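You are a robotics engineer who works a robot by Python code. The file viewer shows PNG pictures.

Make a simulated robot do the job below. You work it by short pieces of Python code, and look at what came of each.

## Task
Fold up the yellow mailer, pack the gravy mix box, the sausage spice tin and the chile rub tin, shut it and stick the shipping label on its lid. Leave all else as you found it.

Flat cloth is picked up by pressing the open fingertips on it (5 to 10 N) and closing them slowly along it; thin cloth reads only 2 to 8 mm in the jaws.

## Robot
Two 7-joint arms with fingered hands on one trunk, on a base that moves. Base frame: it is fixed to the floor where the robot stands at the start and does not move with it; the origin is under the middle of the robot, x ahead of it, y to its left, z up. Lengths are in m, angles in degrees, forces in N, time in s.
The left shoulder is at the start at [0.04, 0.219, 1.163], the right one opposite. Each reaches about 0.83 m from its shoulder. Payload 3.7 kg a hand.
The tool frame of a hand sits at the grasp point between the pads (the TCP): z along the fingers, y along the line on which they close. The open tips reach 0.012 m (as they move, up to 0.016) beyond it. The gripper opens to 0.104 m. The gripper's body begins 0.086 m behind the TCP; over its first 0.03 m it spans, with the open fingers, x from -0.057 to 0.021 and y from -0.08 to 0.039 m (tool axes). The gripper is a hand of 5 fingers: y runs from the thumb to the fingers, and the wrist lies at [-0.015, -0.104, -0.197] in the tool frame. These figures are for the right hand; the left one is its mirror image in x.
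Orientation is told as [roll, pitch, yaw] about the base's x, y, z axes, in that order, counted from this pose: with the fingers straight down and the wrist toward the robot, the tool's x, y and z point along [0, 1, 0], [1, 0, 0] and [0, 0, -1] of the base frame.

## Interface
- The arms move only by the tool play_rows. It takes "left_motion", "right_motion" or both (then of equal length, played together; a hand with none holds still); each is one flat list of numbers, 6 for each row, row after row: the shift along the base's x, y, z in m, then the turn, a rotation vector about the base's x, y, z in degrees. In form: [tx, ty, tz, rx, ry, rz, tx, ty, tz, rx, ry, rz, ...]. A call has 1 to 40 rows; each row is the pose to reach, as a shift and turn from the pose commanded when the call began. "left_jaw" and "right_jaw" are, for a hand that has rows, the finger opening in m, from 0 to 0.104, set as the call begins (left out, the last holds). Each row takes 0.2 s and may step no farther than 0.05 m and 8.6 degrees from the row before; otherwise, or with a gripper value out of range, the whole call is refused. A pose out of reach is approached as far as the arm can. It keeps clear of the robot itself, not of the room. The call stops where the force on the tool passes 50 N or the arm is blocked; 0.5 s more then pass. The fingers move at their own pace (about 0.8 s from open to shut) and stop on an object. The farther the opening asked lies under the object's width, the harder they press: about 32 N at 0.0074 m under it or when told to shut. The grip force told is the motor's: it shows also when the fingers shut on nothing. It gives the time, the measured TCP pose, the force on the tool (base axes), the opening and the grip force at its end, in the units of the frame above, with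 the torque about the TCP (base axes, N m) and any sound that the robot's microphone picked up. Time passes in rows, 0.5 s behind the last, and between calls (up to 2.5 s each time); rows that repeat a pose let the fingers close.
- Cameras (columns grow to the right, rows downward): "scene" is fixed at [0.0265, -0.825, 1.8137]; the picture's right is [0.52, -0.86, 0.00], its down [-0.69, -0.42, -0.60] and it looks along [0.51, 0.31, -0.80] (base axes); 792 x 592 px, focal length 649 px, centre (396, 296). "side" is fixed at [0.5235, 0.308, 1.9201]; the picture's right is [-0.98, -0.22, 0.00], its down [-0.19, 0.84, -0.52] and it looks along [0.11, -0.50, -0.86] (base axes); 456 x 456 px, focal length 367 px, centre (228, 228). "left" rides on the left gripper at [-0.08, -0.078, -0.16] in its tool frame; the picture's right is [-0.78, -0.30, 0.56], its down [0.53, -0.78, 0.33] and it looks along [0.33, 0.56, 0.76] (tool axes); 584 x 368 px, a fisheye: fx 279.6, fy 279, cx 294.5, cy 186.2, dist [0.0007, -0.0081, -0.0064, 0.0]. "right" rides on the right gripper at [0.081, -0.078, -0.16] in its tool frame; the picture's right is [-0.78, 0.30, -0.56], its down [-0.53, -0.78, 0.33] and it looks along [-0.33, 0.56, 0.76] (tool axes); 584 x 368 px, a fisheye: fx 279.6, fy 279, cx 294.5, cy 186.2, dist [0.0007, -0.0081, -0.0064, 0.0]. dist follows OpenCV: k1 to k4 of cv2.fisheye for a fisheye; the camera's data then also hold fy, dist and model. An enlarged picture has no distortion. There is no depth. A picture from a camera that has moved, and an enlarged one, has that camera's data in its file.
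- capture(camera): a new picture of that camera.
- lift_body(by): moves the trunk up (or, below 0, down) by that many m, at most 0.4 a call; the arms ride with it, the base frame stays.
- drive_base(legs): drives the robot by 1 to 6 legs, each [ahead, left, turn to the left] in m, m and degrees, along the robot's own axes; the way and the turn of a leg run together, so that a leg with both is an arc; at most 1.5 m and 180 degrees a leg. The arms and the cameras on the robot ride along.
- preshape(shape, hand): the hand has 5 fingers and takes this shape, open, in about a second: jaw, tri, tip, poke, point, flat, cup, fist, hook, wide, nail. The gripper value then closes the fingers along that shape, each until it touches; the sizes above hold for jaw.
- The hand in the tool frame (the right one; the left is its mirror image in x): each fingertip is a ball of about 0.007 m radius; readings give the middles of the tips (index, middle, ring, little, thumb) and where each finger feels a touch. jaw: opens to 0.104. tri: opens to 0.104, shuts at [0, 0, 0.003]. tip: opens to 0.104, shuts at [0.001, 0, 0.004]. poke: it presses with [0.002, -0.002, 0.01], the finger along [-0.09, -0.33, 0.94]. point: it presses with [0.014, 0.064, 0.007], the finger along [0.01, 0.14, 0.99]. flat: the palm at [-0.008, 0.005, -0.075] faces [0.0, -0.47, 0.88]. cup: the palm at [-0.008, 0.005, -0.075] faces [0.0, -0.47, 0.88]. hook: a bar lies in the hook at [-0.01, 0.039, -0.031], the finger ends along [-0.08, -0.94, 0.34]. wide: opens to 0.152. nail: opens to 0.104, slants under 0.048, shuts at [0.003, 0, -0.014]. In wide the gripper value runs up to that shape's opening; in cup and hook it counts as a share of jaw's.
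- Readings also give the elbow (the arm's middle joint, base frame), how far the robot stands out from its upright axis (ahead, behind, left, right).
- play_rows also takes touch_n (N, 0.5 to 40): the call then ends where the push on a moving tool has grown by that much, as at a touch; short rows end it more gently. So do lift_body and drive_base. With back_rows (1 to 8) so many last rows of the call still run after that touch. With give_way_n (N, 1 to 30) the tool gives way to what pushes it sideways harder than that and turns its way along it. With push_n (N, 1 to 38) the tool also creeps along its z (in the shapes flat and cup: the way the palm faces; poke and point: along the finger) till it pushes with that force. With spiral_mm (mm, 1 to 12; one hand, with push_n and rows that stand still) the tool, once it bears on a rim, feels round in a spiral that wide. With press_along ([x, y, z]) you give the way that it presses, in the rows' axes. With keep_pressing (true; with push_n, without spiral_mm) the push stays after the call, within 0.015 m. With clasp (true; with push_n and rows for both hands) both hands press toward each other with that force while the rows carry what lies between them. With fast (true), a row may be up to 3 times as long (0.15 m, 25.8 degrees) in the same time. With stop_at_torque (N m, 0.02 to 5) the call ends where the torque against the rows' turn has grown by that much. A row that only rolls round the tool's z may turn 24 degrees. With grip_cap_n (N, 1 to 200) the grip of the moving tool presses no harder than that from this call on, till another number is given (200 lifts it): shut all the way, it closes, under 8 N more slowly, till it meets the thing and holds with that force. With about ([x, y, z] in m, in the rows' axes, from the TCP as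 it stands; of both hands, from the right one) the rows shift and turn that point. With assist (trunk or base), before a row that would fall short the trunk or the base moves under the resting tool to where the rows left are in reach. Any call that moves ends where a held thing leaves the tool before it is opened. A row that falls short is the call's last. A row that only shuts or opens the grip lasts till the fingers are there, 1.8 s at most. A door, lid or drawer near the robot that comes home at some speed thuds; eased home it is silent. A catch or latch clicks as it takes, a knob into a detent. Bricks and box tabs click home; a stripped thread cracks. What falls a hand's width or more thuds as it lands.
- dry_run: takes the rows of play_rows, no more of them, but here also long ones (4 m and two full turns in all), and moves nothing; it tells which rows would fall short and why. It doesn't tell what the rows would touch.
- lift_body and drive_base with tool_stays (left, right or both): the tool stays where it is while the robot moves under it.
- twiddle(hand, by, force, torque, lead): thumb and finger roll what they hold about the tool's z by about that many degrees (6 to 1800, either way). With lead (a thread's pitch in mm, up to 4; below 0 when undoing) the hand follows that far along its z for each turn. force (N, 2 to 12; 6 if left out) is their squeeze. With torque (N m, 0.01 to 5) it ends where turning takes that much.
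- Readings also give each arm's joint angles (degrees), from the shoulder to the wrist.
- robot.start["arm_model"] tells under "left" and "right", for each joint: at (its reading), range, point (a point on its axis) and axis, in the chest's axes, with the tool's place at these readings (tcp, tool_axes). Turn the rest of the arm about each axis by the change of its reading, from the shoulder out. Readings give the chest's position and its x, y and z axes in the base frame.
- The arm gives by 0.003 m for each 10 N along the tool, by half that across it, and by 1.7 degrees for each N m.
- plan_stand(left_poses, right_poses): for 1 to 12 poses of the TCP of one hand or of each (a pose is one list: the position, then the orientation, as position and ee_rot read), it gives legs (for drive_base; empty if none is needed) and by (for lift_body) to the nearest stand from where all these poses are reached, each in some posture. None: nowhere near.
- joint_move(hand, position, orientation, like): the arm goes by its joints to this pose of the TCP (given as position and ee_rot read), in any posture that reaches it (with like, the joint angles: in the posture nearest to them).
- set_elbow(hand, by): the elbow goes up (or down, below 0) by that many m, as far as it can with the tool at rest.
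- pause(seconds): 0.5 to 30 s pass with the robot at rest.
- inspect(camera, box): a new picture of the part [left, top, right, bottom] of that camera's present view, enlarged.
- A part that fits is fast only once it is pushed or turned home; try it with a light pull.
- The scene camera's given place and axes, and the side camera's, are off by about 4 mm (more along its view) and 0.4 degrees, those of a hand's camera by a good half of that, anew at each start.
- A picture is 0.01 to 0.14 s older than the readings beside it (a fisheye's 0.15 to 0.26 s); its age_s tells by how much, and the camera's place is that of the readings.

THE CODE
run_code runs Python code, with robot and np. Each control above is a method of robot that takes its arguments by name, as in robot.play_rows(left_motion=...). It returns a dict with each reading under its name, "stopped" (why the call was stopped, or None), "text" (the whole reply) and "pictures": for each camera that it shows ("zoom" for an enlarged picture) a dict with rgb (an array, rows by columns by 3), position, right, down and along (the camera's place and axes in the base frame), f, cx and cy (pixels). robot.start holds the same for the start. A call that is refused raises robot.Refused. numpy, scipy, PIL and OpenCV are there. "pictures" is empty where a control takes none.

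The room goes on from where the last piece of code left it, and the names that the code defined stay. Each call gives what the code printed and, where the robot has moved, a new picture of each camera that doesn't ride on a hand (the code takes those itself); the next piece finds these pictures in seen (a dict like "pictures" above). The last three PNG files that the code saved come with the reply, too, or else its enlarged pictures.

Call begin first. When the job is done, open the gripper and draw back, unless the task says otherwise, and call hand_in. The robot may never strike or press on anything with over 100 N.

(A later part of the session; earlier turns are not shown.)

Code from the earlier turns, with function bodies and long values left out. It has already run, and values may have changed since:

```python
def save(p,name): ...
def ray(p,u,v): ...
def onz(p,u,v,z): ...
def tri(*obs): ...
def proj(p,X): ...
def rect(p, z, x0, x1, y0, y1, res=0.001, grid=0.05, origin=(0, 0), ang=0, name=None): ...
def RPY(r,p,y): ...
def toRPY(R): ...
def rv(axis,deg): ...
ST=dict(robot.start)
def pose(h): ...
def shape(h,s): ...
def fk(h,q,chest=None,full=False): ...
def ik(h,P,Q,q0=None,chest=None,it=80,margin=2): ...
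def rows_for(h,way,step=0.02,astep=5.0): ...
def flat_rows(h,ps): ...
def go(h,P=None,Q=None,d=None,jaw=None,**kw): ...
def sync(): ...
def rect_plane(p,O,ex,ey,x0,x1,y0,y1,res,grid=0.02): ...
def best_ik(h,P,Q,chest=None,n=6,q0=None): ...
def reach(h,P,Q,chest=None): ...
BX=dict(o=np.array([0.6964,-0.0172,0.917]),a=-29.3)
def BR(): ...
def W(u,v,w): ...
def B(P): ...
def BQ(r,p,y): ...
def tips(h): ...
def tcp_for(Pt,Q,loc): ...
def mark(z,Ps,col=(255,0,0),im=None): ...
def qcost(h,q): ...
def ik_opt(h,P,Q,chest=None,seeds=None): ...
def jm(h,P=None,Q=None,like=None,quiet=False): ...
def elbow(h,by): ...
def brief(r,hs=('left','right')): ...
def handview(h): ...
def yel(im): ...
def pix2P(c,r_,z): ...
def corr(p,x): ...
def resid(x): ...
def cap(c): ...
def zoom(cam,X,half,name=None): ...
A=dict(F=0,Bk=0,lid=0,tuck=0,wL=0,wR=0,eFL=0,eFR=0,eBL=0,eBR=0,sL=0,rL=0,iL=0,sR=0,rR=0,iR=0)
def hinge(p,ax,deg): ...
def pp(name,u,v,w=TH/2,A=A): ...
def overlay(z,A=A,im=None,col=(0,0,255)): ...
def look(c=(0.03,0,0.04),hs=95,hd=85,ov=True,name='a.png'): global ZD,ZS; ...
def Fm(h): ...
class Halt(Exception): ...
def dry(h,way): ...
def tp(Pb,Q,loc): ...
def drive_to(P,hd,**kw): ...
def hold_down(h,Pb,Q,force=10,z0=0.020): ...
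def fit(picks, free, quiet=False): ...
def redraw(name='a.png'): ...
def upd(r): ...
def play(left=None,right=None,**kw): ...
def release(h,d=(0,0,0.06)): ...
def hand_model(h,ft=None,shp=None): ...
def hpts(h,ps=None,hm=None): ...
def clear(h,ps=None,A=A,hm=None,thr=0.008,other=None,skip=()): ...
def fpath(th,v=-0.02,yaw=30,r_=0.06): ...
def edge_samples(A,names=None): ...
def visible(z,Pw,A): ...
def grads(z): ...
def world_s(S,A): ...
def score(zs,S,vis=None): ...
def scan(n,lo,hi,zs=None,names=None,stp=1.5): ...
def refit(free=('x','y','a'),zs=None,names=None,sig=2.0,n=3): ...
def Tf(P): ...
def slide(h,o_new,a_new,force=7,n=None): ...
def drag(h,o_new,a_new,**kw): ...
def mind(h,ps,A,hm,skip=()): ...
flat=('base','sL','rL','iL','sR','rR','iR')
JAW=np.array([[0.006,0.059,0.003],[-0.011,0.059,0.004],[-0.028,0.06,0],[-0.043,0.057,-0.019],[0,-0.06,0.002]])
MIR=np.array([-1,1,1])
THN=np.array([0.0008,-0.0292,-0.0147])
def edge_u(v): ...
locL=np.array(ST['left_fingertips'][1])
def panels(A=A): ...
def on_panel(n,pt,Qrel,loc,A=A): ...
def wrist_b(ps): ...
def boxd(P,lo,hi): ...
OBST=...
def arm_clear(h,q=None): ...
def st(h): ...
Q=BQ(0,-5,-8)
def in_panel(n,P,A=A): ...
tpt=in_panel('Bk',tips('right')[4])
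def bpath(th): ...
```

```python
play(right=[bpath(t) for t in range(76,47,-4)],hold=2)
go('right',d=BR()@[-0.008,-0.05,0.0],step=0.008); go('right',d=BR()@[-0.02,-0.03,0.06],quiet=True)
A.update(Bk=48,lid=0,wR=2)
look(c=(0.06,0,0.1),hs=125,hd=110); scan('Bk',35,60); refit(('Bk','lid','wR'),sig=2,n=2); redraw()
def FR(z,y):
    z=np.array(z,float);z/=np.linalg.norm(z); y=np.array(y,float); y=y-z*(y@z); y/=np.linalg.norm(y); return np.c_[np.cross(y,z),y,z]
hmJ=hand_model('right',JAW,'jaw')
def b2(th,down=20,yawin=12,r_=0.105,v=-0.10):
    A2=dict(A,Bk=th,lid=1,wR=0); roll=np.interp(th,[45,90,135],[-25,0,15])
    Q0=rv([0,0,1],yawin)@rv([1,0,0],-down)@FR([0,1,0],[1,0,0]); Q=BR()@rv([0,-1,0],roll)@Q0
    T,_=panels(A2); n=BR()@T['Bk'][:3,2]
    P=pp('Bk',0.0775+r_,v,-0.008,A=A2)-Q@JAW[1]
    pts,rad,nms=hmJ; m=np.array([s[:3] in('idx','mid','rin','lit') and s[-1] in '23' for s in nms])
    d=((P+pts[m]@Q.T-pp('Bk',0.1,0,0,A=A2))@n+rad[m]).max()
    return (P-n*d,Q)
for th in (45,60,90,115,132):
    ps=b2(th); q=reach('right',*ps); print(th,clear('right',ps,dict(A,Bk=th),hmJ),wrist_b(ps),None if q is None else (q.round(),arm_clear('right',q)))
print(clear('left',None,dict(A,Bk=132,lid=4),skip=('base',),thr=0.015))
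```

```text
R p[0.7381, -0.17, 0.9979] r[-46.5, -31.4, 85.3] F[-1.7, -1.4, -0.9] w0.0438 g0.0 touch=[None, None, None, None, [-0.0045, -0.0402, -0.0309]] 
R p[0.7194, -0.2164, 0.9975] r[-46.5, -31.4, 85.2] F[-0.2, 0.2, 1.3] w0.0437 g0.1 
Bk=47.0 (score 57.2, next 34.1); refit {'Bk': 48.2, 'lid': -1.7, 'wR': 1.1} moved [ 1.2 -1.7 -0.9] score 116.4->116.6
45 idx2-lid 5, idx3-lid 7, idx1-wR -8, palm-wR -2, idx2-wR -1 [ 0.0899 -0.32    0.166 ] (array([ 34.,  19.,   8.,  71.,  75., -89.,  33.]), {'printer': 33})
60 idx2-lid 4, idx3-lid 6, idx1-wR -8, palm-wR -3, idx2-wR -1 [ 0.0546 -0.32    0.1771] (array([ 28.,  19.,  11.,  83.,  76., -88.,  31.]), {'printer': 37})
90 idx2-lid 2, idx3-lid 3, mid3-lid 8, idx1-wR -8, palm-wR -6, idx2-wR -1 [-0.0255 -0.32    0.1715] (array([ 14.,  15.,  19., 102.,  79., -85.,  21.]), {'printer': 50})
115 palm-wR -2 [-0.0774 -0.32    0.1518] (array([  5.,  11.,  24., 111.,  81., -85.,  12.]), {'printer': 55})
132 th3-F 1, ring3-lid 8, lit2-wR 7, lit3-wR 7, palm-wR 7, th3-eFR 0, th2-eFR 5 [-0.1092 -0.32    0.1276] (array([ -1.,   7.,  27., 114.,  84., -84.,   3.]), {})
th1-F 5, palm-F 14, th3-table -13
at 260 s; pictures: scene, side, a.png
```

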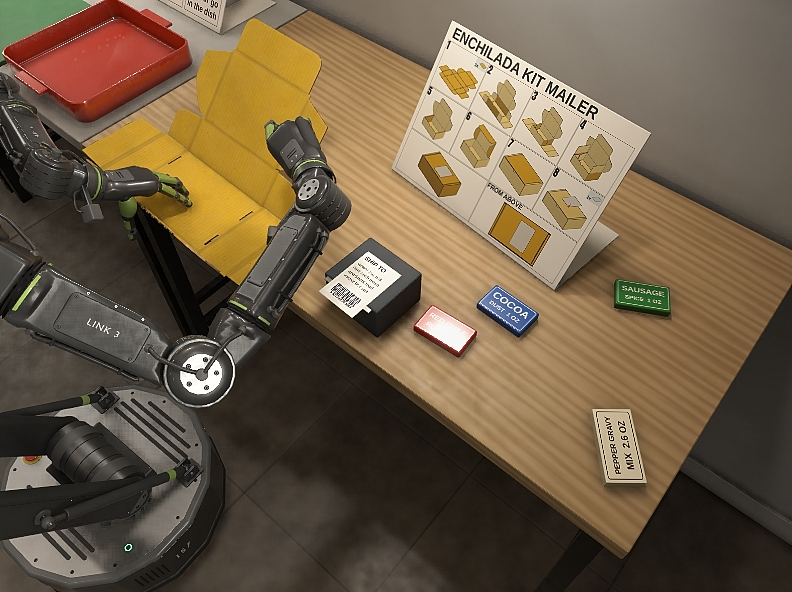

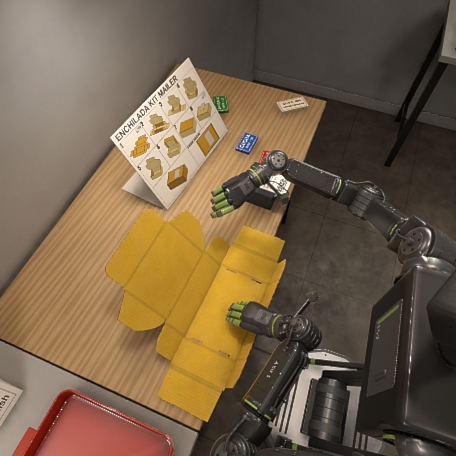

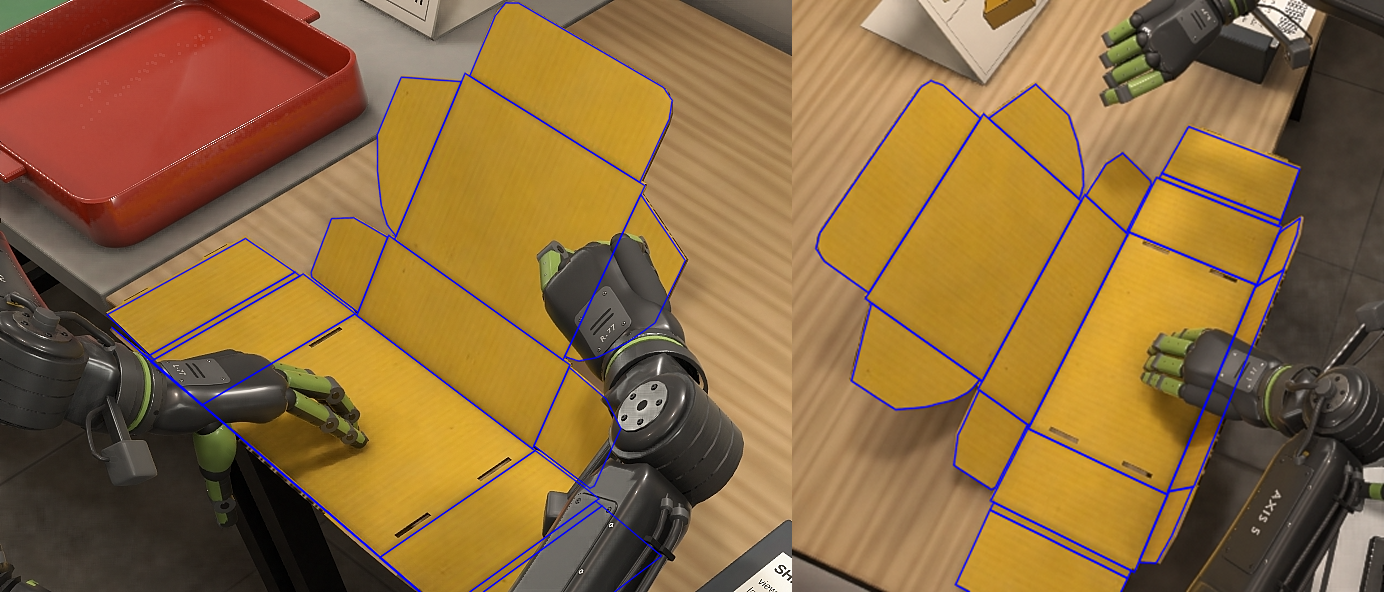

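```python
go('right',d=BR()@[-0.02,-0.04,0.06],quiet=True); st('right')
shape('right','jaw'); go('right',jaw=0.05,hold=4,quiet=True); J5=np.array(ST['right_fingertips']); print(J5); hmJ=hand_model('right')
def b2(th,down=20,yawin=15,r_=0.10,v=-0.112):
    A2=dict(A,Bk=th,lid=1,wR=0); roll=np.interp(th,[45,90,135],[-30,0,22])
    Q0=rv([0,0,1],yawin)@rv([1,0,0],-down)@FR([0,1,0],[1,0,0]); Q=BR()@rv([0,-1,0],roll)@Q0
    T,_=panels(A2); n=BR()@T['Bk'][:3,2]
    P=pp('Bk',0.0775+r_,v,-0.008,A=A2)-Q@J5[1]
    pts,rad,nms=hmJ; m=np.array([s[:3] in('idx','mid','rin','lit') and s[-1] in '23' for s in nms])
    d=((P+pts[m]@Q.T-pp('Bk',0.1,0,0,A=A2))@n+rad[m]).max()
    return (P-n*d,Q)
for th in (45,60,90,115,132):
    ps=b2(th,v=-0.10); q=reach('right',*ps); print(th,clear('right',ps,dict(A,Bk=th),hmJ),wrist_b(ps),None if q is None else (q.round(),arm_clear('right',q)))
```

```text
right B [ 0.1141 -0.2354  0.2167] q [24.2, 56.1, -1.3, 92.8, 120.5, -61.0, -94.1] elb z 1.0743 {}
[[ 0.0063  0.0321  0.0043]
 [-0.0105  0.0318  0.0046]
 [-0.0277  0.0331  0.0002]
 [-0.0425  0.0348 -0.0132]
 [-0.0002 -0.0337  0.0034]]
45 idx3-lid -1, mid3-lid 4, idx2-lid 5, palm-wR -8, idx1-wR 5, idx2-wR 6 [ 0.1195 -0.3196  0.1594] (array([ 40.,  19.,   5.,  60.,  76., -91.,  31.]), {'printer': 36})
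60 idx3-lid -1, mid3-lid 3, idx2-lid 6, palm-wR -6, idx2-wR 7, mid3-wR 7 [ 0.0835 -0.3196  0.1707] (array([ 33.,  19.,   8.,  74.,  78., -89.,  29.]), {'printer': 35})
90 ring3-Bk 8, idx3-lid -1, mid3-lid 0, ring3-lid 5, palm-wR -2, ring3-wR 5, mid3-wR 5 [ 0.0054 -0.3196  0.1662] (array([ 19.,  16.,  16.,  95.,  80., -85.,  18.]), {'printer': 39})
115 ring3-Bk 4, lit3-Bk 7, mid3-lid -1, ring3-lid 0, idx3-lid 1, ring3-wR 0, mid3-wR 5, palm-wR 5, lit3-eBR 5, lit2-eBR 7 [-0.0507 -0.3196  0.1417] (array([  8.,  12.,  22., 105.,  83., -84.,   5.]), {'printer': 36})
132 ring3-Bk 4, lit3-Bk 5, ring3-lid 0, mid3-lid 1, idx3-lid 5, ring3-wR 0, th1-wR 6, mid3-wR 6, lit3-eBR 2, lit2-eBR 5 [-0.081  -0.3196  0.1146] (array([  3.,   8.,  25., 107.,  86., -83.,  -7.]), {'printer': 37})
at 267 s; pictures: scene, side
```

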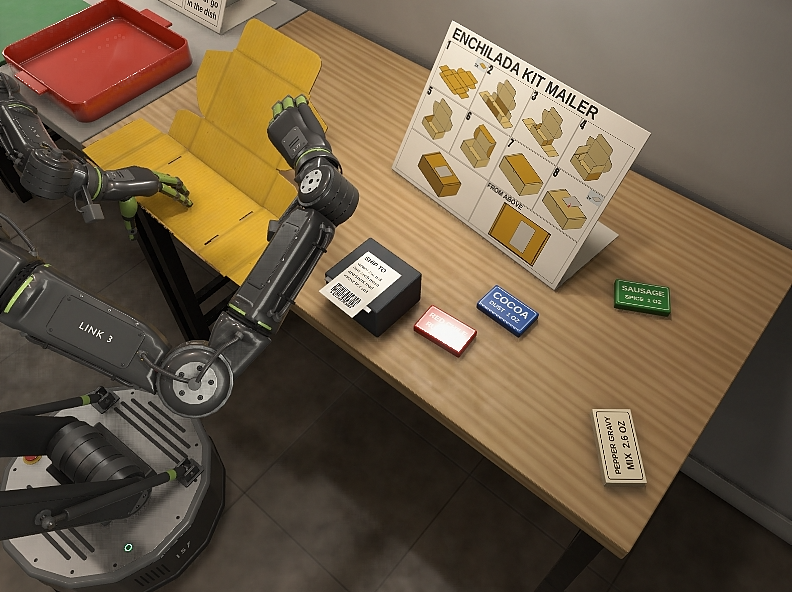

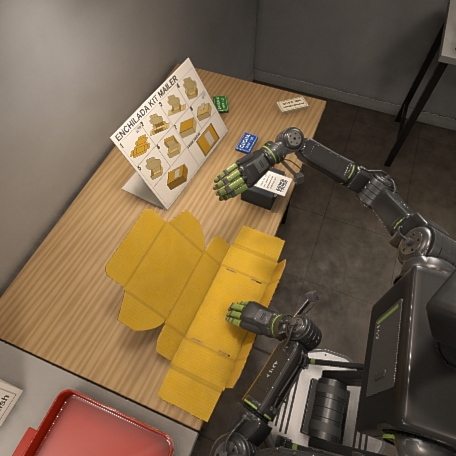

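```python
def check(h,way,A=A,thr=0.004,skip=(),every=1,step=0.015):
    ps=rows_for(h,way,step,6); hm=hand_model(h); q=np.array(ST[h+'_joint angles']); bad=0; worst={}
    for i,p_ in enumerate(ps):
        c=clear(h,p_,A,hm,thr=thr,skip=skip); q,e_=ik(h,*p_,q); ac=arm_clear(h,q)
        Pt=np.array([Tf(x) for x in hpts(h,p_,hm)[0][::3]])
        for k in('printer','dish'): ac['hand-'+k]=round(float((boxd(Pt,*OBST[k])-hm[1][::3]).min()*1000))
        for k,v in ac.items(): worst[k]=min(worst.get(k,999),v)
        if (c or e_>0.002) and i%every==0: print('  row',i,'/',len(ps),c,'IK!' if e_>0.002 else '')
    print('  obst',{k:v for k,v in worst.items() if v<50},'q end',q.round())
ps=b2(46,v=-0.115); pre=(ps[0]-ps[1][:,2]*0.085+BR()@[0.012,0,0],ps[1]); up=(pre[0]+[0,0,0.08],pre[1])
check('right',[up,pre,ps])
dry('right',[up,pre,ps]+[b2(t,v=-0.115) for t in range(60,135,10)])
```

```text
row 25 / 37 idx3-wR 3 
  row 36 / 37 idx3-lid 3, idx3-wR 3 
  obst {'hand-printer': 33, 'printer': 34} q end [ 48.  42. -40.  60. 119. -69.  27.]
every row is in reach
right fingertips at the last pose, as now bent (base frame): [[0.595, -0.135, 1.0], [0.6, -0.142, 0.986], [0.606, -0.151, 0.973], [0.611, -0.169, 0.967], [0.535, -0.142, 0.974]]
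at 269 s; pictures: scene, side
```

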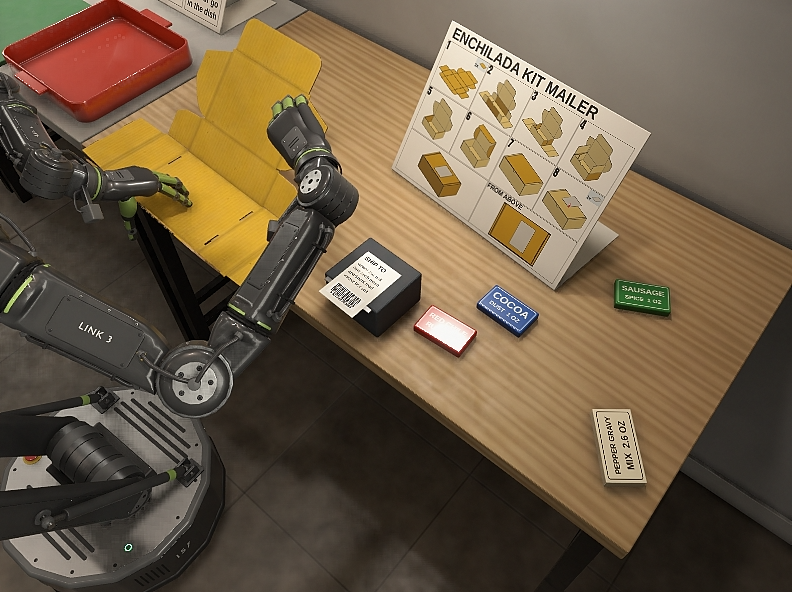

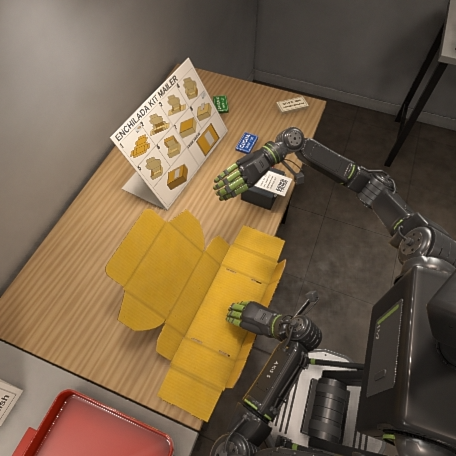

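```python
up=(up[0]+BR()@[0,-0.01,0],up[1]); pre=(pre[0]+BR()@[0,-0.008,0],pre[1])
play(right=[up],quiet=True); st('right'); play(right=[pre,ps],step=0.01); st('right')
for a,b in((50,80),(85,110),(114,128)):
    play(right=[b2(t,v=-0.115) for t in np.arange(a,b+1,5 if b<120 else 3.5)],hold=2); st('right'); print('  L',ST['left_contact_force'])
A.update(Bk=126,lid=3,wR=3)
look(c=(0.0,0,0.1),hs=125,hd=110); scan('Bk',110,140,names=['Bk','eBL','eBR']); scan('lid',-5,25); refit(('x','y','a','Bk','lid','wR'),sig=2,n=3); redraw(); print(clear('right'))
```

```text
right B [ 0.1817 -0.2113  0.1839] q [68.5, 39.5, -40.0, 32.4, 115.7, -88.6, 22.2] elb z 1.1527 {}
R p[0.7108, -0.1749, 0.9907] r[78.4, 28.3, 4.9] F[0.5, -0.1, -0.2] w0.0503 g0.1 
right B [ 0.1388 -0.1251  0.0907] q [47.5, 41.7, -39.4, 59.9, 117.5, -68.7, 27.6] elb z 1.0746 {'printer': 33}
R p[0.6503, -0.1592, 1.0127] r[71.5, 6.4, 3.2] F[1.1, 0.1, -0.2] w0.0508 g0.1 touch=[[0.0083, 0.028, 0.0051], None, None, None, None] 
right B [ 0.0763 -0.1224  0.1127] q [29.0, 53.2, -29.4, 88.3, 120.7, -51.0, 14.9] elb z 1.065 {'printer': 40}
  L [-2.7, 3.4, 24.6]
R p[0.594, -0.148, 1.0055] r[67.4, -9.4, 3.0] F[1.6, 0.1, -0.1] w0.0500 g0.0 touch=[[0.0051, 0.0246, 0.0055], [-0.0113, 0.027, 0.0063], [-0.028, 0.0286, 0.0029], None, None] 
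right B [ 0.0189 -0.1231  0.1055] q [7.4, 55.7, -15.5, 102.9, 124.8, -40.8, -4.3] elb z 1.0511 {'printer': 32}
  L [-2.6, 4.4, 23.8]
R p[0.5659, -0.1415, 0.9882] r[64.6, -18.3, 3.9] F[2.8, -0.4, 1.1] w0.0499 g0.0 touch=[None, [-0.0119, 0.0264, 0.0061], [-0.0287, 0.0274, 0.003], None, None] 
right B [-0.0099 -0.1226  0.0882] q [-3.6, 52.5, -7.9, 106.5, 127.7, -39.8, -19.4] elb z 1.0351 {'printer': 30}
  L [-1.0, 3.4, 24.7]
Bk=125.0 (score 16.3, next 16.2); lid=5.5 (score 32.4, next 18.3); refit {'x': 601.8, 'y': -24.1, 'a': -12.1, 'Bk': 126.8, 'lid': 2.2, 'wR': 1.5} moved [ 0.7 -0.4 -0.3  1.8 -3.3 -1.5] score 91.8->95.6
ring3-Bk 4, mid3-lid 1, idx3-lid 4, ring3-lid 6, ring3-wR -2, mid3-wR -1, idx3-wR 4, lit3-eBR 2, ring3-eBR 5, lit2-eBR 5
at 287 s; pictures: scene, side, a.png
```

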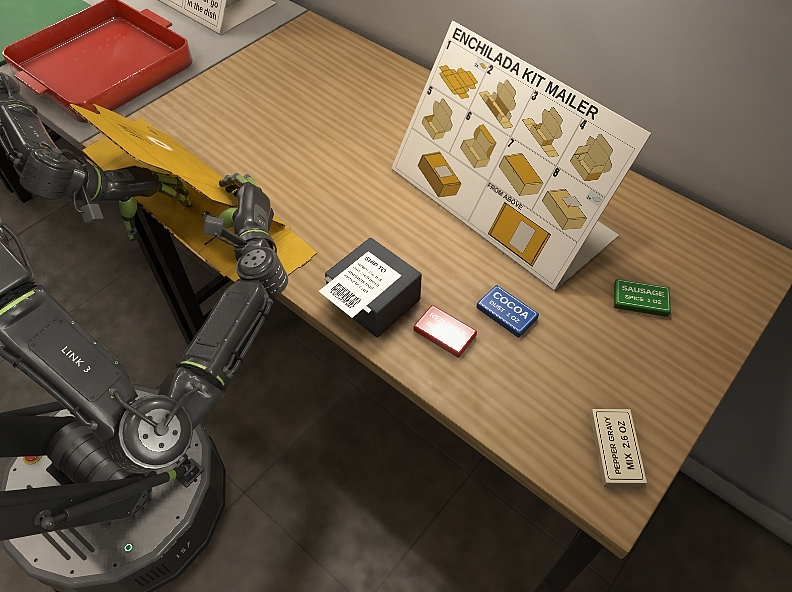

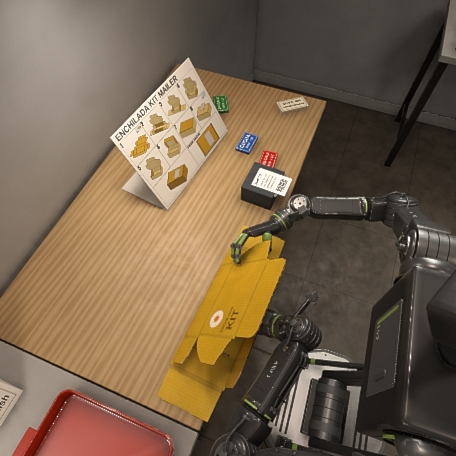

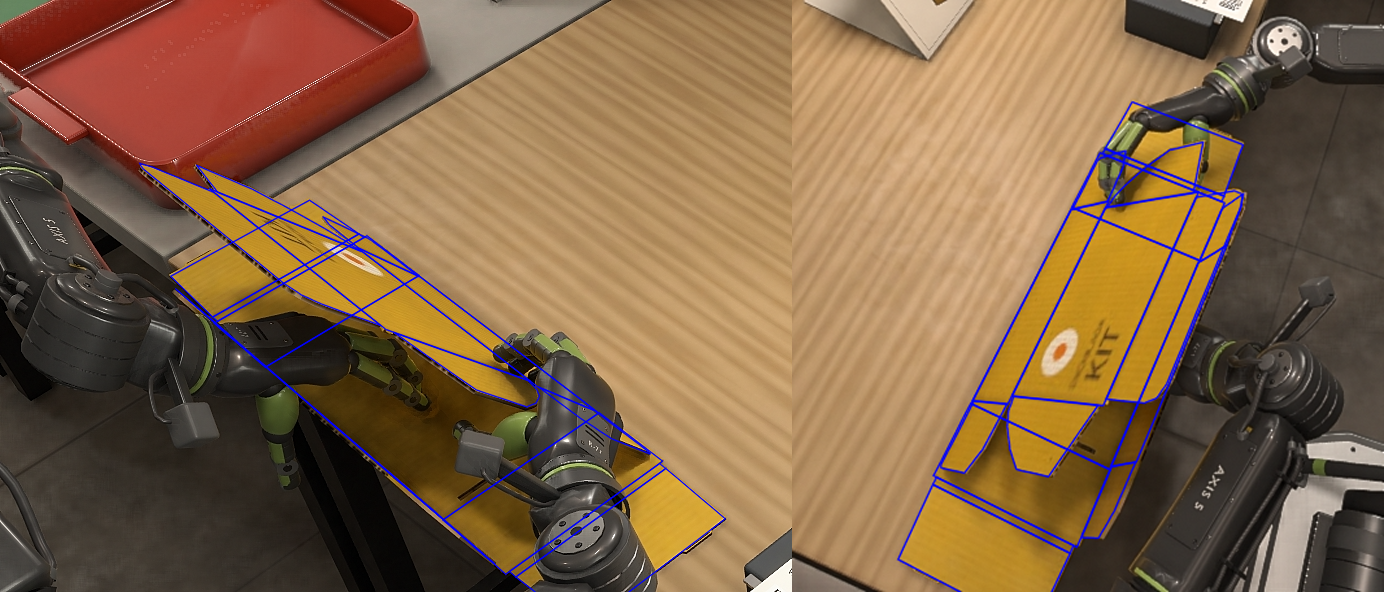

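```python
play(right=[b2(t,v=-0.115) for t in np.arange(124,77,-4)],hold=2); upd(robot.pause(seconds=3))
A.update(Bk=90,lid=0,wR=0)
look(c=(0.03,0,0.12),hs=125,hd=110); scan('Bk',78,100); refit(('Bk','lid','wR','F'),sig=2,n=2); redraw()
```

```text
R p[0.649, -0.1592, 1.0122] r[71.5, 6.2, 3.1] F[0.0, -0.2, 0.5] w0.0500 g0.1 
Bk=94.5 (score 51.8, next 27.4); refit {'Bk': 95.2, 'lid': 0.3, 'wR': 0.9, 'F': 70.7} moved [ 0.7  0.3  0.9 -0.4] score 110.2->116.2
at 296 s; pictures: scene, side, a.png
```

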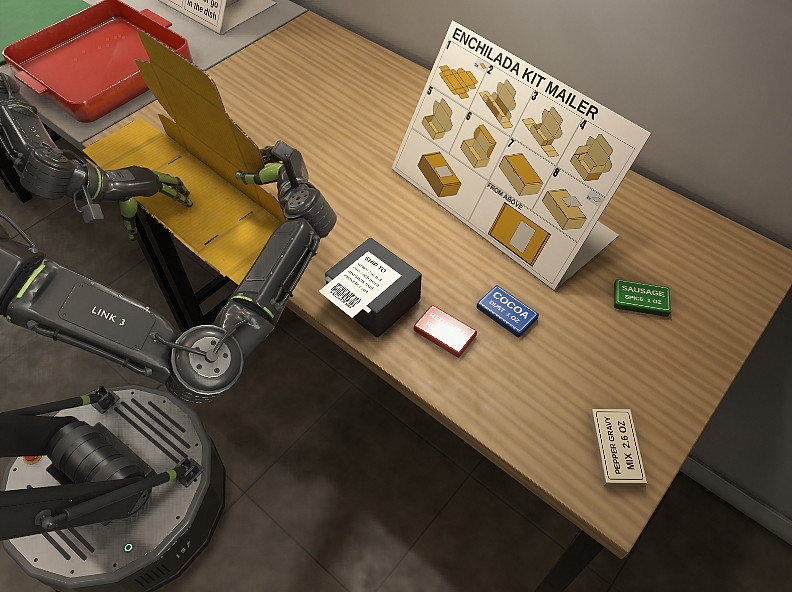

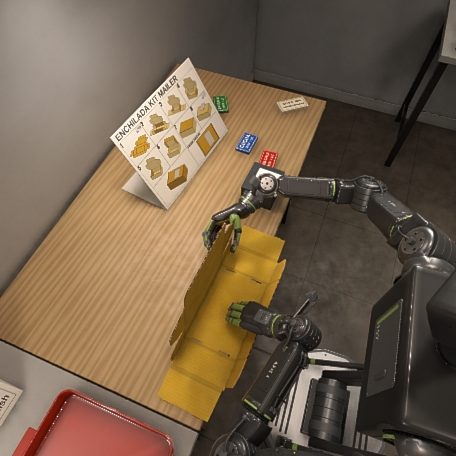

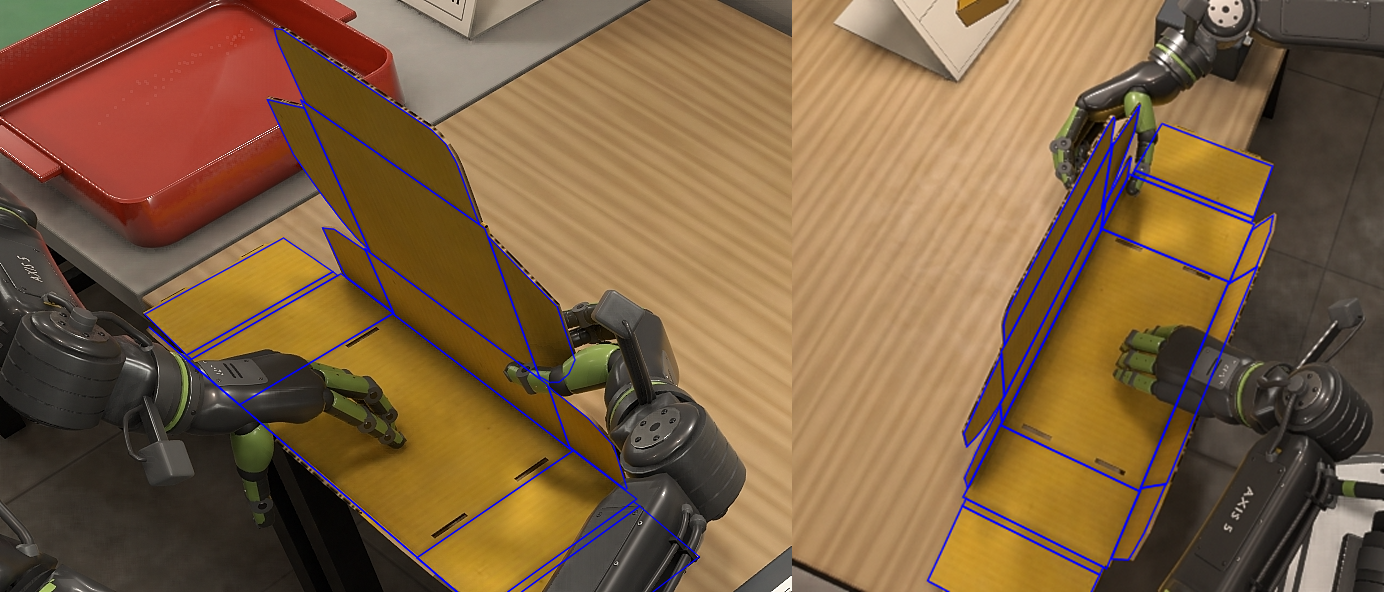

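```python
go('right',d=BR()@[0,-0.09,0.04],step=0.01,quiet=True); go('right',d=BR()@[-0.08,0,0.05],quiet=True); st('right')
WIDE=np.array([[-0.0059,0.0735,-0.0075],[0.011,0.0746,-0.006],[0.0272,0.0745,-0.0094],[0.0447,0.0713,-0.0311],[0.0004,-0.0751,-0.0082]])
A2=dict(A,F=128); res_=[]
for nm,ft,sh in(('wide',WIDE,'wide'),('jaw',JAW*MIR,'jaw')):
  hm=hand_model('left',ft,sh); mid=(ft[1]+ft[4])/2
  for yaw in (-90,-82,-75):
    for roll in (0,6,12):
      for u in (0.005,0.012,0.02,0.028):
        for v in (0.0,0.04):
          Q=BQ(roll,0,yaw); d,w_=mind('left',tp((u,v,0.0105),Q,mid),A2,hm,flat); res_.append((round(d*1000),nm,yaw,roll,u,v,w_))
for r in sorted(res_,reverse=True)[:8]: print(r)
```

```text
right B [-0.0059 -0.2131  0.2028] q [-1.9, 78.1, -0.7, 102.6, 144.1, -52.3, 8.8] elb z 1.1642 {}
(13, 'jaw', -90, 12, 0.02, 0.04, 'palm-lid')
(13, 'jaw', -90, 12, 0.02, 0.0, 'palm-lid')
(12, 'wide', -90, 12, 0.02, 0.04, 'palm-lid')
(12, 'wide', -90, 12, 0.02, 0.0, 'palm-lid')
(9, 'jaw', -82, 6, 0.012, 0.04, 'palm-lid')
(9, 'jaw', -82, 6, 0.012, 0.0, 'palm-lid')
(7, 'wide', -82, 6, 0.012, 0.04, 'th1-F')
(7, 'wide', -82, 6, 0.012, 0.0, 'th1-F')
at 302 s; pictures: scene, side
```

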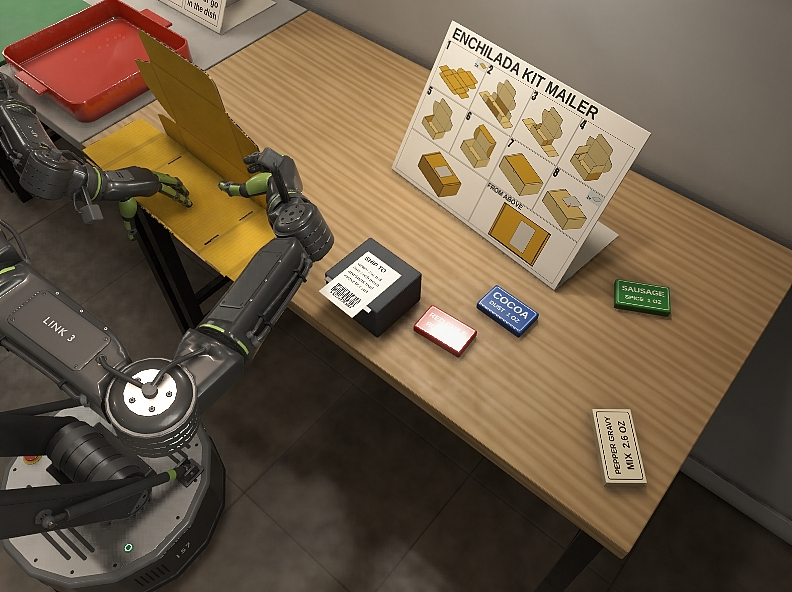

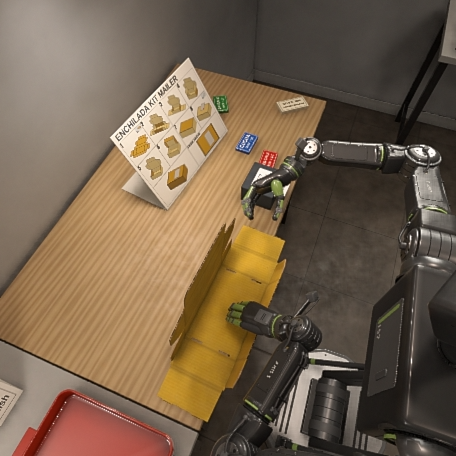

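```python
release('left',(0,0,0.03)); go('left',d=BR()@[-0.01,0,0.10],quiet=True)
drive_to(W(-0.555,0.0,0),-12)
st('left');st('right')
go('left',jaw=0.104,hold=3,quiet=True); ft=np.array(ST['left_fingertips']); midL=(ft[1]+ft[4])/2
QL=BQ(10,0,-88); wayL=[tp((-0.03,0.03,0.15),QL,midL),tp((0.018,0.02,0.10),QL,midL),tp((0.018,0.02,0.018),QL,midL)]
check('left',wayL); dry('left',wayL)
```

```text
base [0.0577, 0.0912, -11.8] boxframe [-0.5562 -0.0016] None [0.0576, 0.0876, 1.2297]
left B [-0.2053 -0.0638  0.1188] q [73.4, 9.1, -83.0, 127.6, 35.6, -107.4, 89.3] elb z 1.1419 {}
right B [-0.1408 -0.282   0.2025] q [-1.7, 78.4, -0.6, 102.9, 144.3, -52.2, 9.3] elb z 1.1668 {}
  row 18 / 25 palm-lid 3, lit3-lid 4, lit2-lid 4 
  row 19 / 25 palm-lid 4 
  obst {} q end [ 71.  22. -79.  69.  94. -55. -53.]
every row is in reach
left fingertips at the last pose, as now bent (base frame): [[0.602, -0.065, 0.914], [0.619, -0.067, 0.916], [0.633, -0.071, 0.923], [0.646, -0.071, 0.945], [0.628, 0.05, 0.916]]
at 310 s; pictures: scene, side
```

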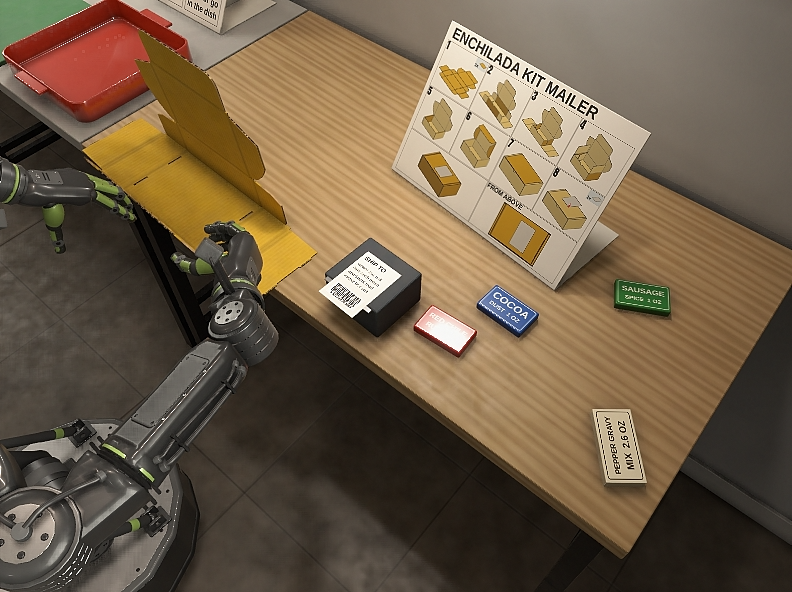

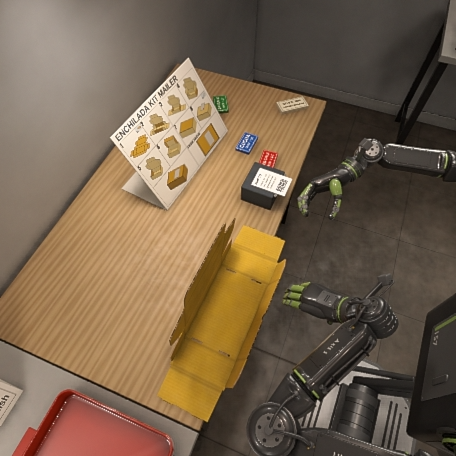

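```python
wayL[1]=tp((0.0,0.02,0.10),QL,midL)
play(left=wayL,quiet=True); go('left',push_n=20,keep_pressing=True,press_along=[0,0,-1],hold=8); st('left')
look(c=(0.0,0,0.1),hs=125,hd=110); refit(('x','y','a','Bk','lid','F'),sig=2,n=2); print(clear('left',None,dict(A,F=128),skip=flat,thr=0.015))
shape('right','point'); upd(robot.pause(seconds=0.5))
P,Q=fpath(60,v=-0.025); pre=(P+BR()@[-0.03,-0.03,0.06],Q)
jm('right',*pre)
for th in (70,90,110,128): print(th,clear('right',fpath(th,v=-0.025),dict(A,F=th)))
dry('right',[fpath(t,v=-0.025) for t in range(60,131,10)])
```

```text
L p[0.6192, -0.008, 0.9116] r[10.7, -1.5, -99.9] F[-1.7, 6.2, 20.9] w0.1017 g0.0 touch=[[-0.0081, 0.0576, 0.0089], [0.0074, 0.0602, 0.0126], None, None, [-0.0009, -0.0619, 0.0076]] 
left B [0.0136 0.0194 0.0116] q [69.8, 22.3, -78.1, 68.5, 94.7, -53.4, -55.1] elb z 1.1268 {}
refit {'x': 601.9, 'y': -24.8, 'a': -12.1, 'Bk': 95.2, 'lid': 0.4, 'F': 70.4} moved [ 0.1 -0.8  0.2  0.   0.1 -0.3] score 105.1->105.4
th1-F 15, lit3-Bk 11, lit2-Bk 11, lit1-Bk 12, palm-lid 11, lit1-lid 12, lit2-lid 13, th3-table 1
R p[0.4112, -0.0751, 0.9645] r[0.1, -45.0, 18.0] F[0.3, 0.6, -0.3] w0.0960 g0.1 
  q [-20.3, 26.1, -16.8, 138.0, 13.9, -27.0, 4.1] wanted [-20.  26. -17. 138.  13. -27.   5.]
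70 idx3-F 1, idx2-F 6
90 idx3-F 0
110 idx3-F 0
128 idx3-F 0
every row is in reach
right fingertips at the last pose, as now bent (base frame): [[0.55, -0.041, 0.952], [0.477, -0.089, 0.983], [0.477, -0.105, 0.986], [0.48, -0.117, 0.991], [0.511, -0.049, 0.967]]
at 326 s; pictures: scene, side, a.png
```

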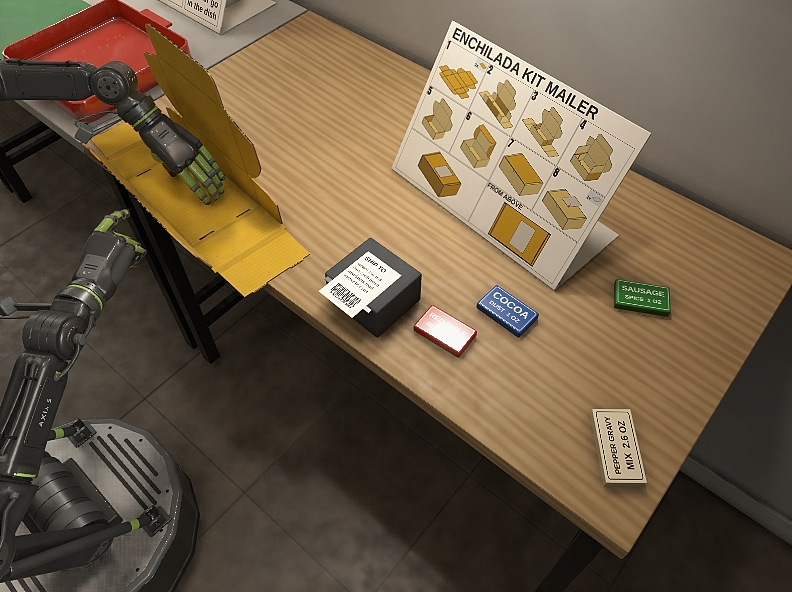

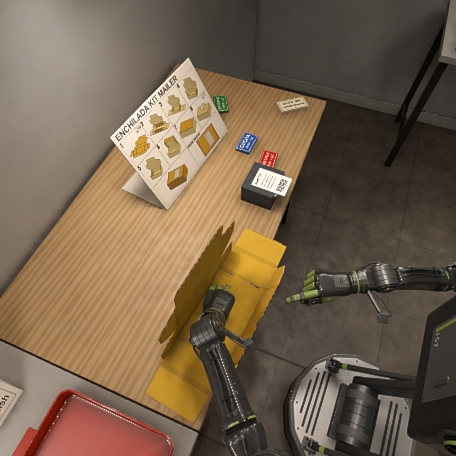

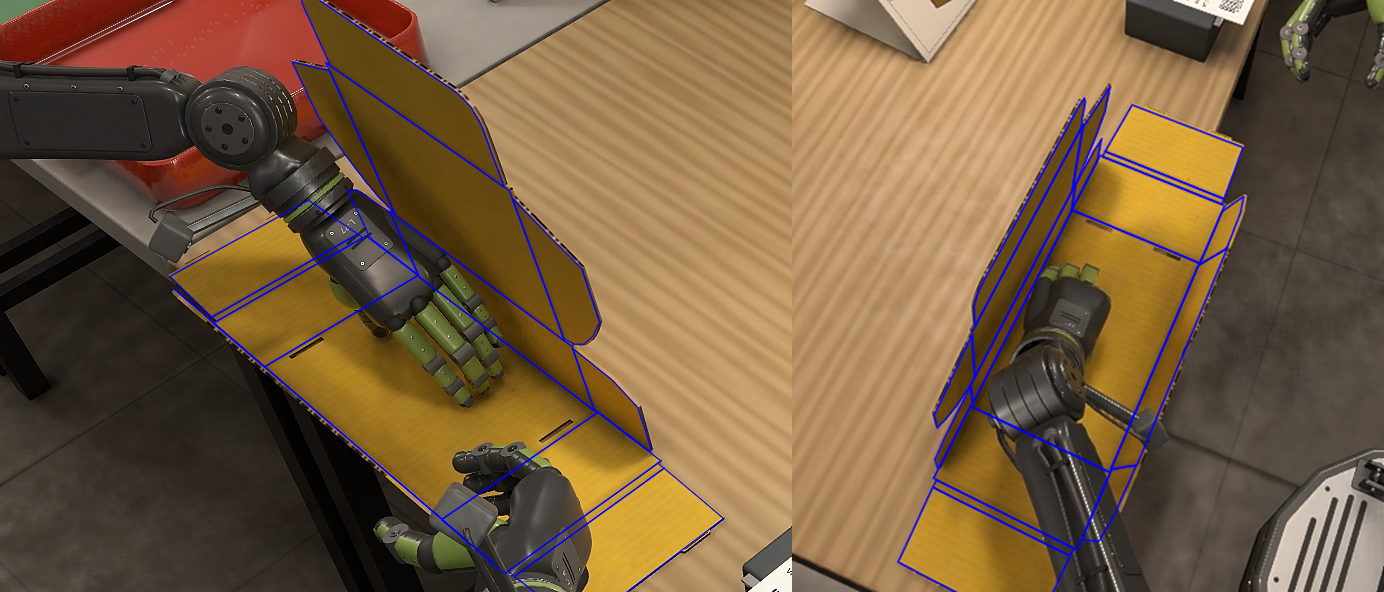

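```python
upd(robot.pause(seconds=0.5)); brief(ST); 
look(c=(0.0,0,0.1),hs=125,hd=110); BX['a']-=3; refit(('x','y','a'),sig=6,n=8); refit(('x','y','a','Bk','lid','F','eFR'),sig=2,n=2); redraw(); print(clear('left',None,dict(A,F=128),skip=flat,thr=0.015)); print([round(edge_u(v),4) for v in(-0.24,0,0.24)])
```

```text
L p[0.621, -0.0091, 0.9128] r[10.4, -1.4, -100.0] F[1.8, 0.2, 19.1] w0.0913 g0.0 touch=[[-0.0096, 0.0579, 0.0099], None, None, None, [-0.0034, -0.0634, 0.0076]] R p[0.411, -0.0751, 0.9645] r[0.1, -45.0, 18.0] F[0.6, 0.4, 0.5] w0.0960 g0.1 
refit {'x': 614.9, 'y': -14.5, 'a': -16.4} moved [12.9 10.3 -4. ] score 70.7->105.7
refit {'x': 614.2, 'y': -14.5, 'a': -16.3, 'Bk': 95.0, 'lid': 0.1, 'F': 67.2, 'eFR': 2.0} moved [-0.7 -0.   0.1 -0.2 -0.3 -3.2  2. ] score 111.7->116.3
th1-F 5, th2-F 10, idx1-F 11, lit3-Bk 15, th3-table 1
[np.float64(-0.0295), np.float64(-0.0579), np.float64(-0.0863)]
at 329 s; pictures: scene, side, a.png
```

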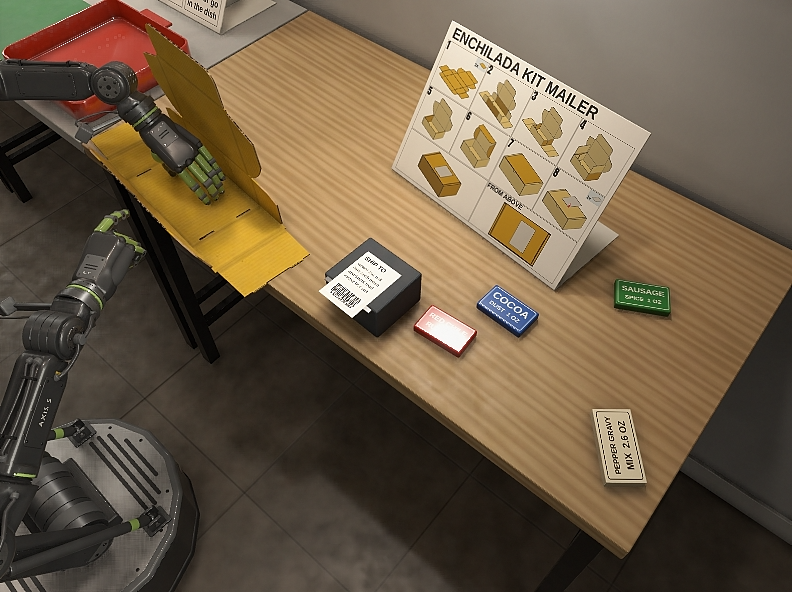

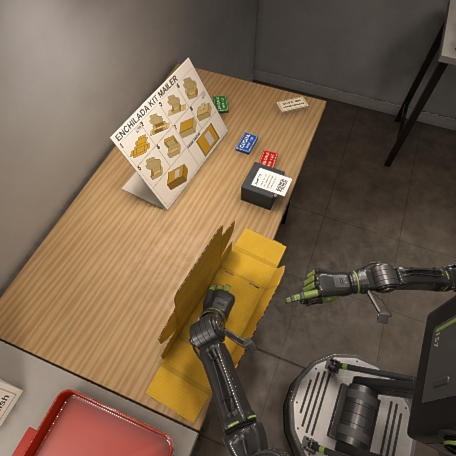

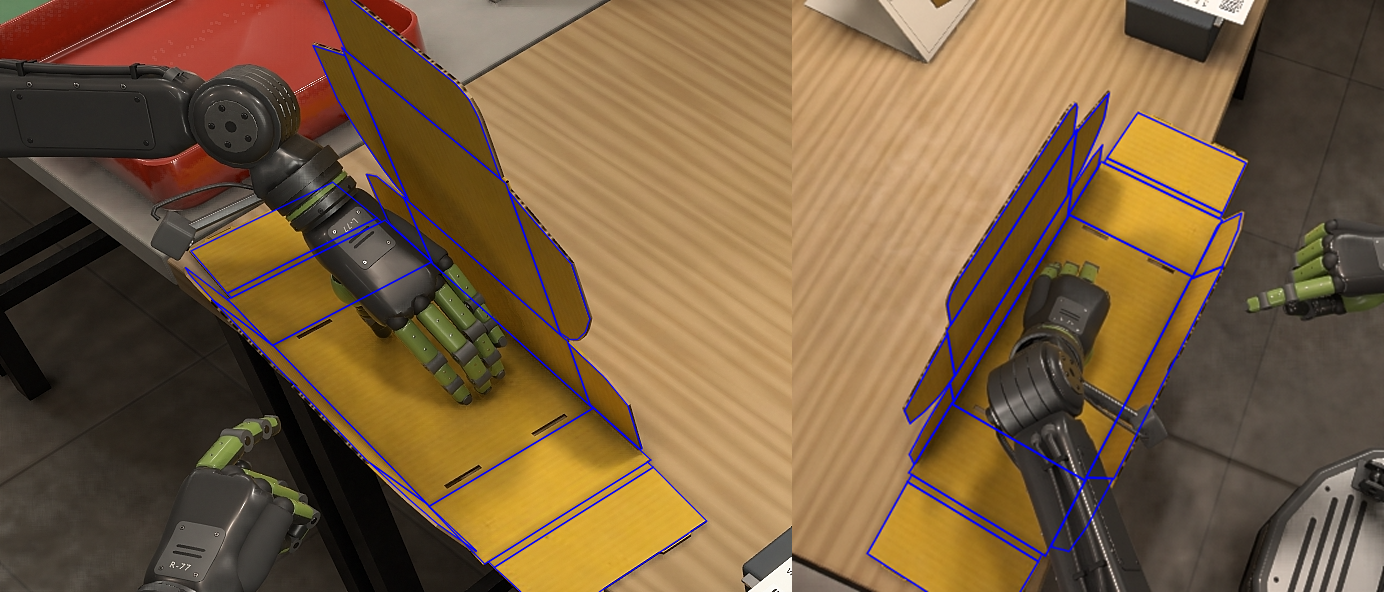

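```python
play(right=[fpath(58,v=-0.025)],quiet=True)
play(right=[fpath(t,v=-0.025) for t in list(range(62,123,5))+[126]],hold=3,step=0.01); print(ST['left_contact_force'])
A['F']=124; look(c=(0.0,0,0.06),hs=110,hd=100); refit(('x','y','a'),sig=2,n=2); scan('F',112,135)
play(right=[fpath(t,v=-0.025) for t in range(120,74,-5)],quiet=True); go('right',d=BR()@[-0.02,0,0.0],quiet=True,hold=5)
A['F']=92; look(c=(0.0,0,0.06),hs=110,hd=100); scan('F',80,105); refit(('x','y','a','F'),sig=2,n=2); redraw()
```

```text
R p[0.507, -0.0532, 0.9328] r[0.1, -22.2, 13.9] F[-3.8, 2.7, 0.8] w0.0002 g0.1 touch=[[0.0116, 0.0704, 0.0048], None, None, None, None] 
[1.1, 0.2, 20.0]
refit {'x': 614.0, 'y': -14.5, 'a': -16.3} moved [-0.1  0.1  0.1] score 100.5->100.7
F=125.5 (score 14.1, next 8.8); F=92.0 (score 19.7, next 16.0); refit {'x': 613.7, 'y': -14.2, 'a': -16.3, 'F': 91.7} moved [-0.3  0.3 -0.  -0.3] score 111.9->112.6
at 343 s; pictures: scene, side, a.png
```

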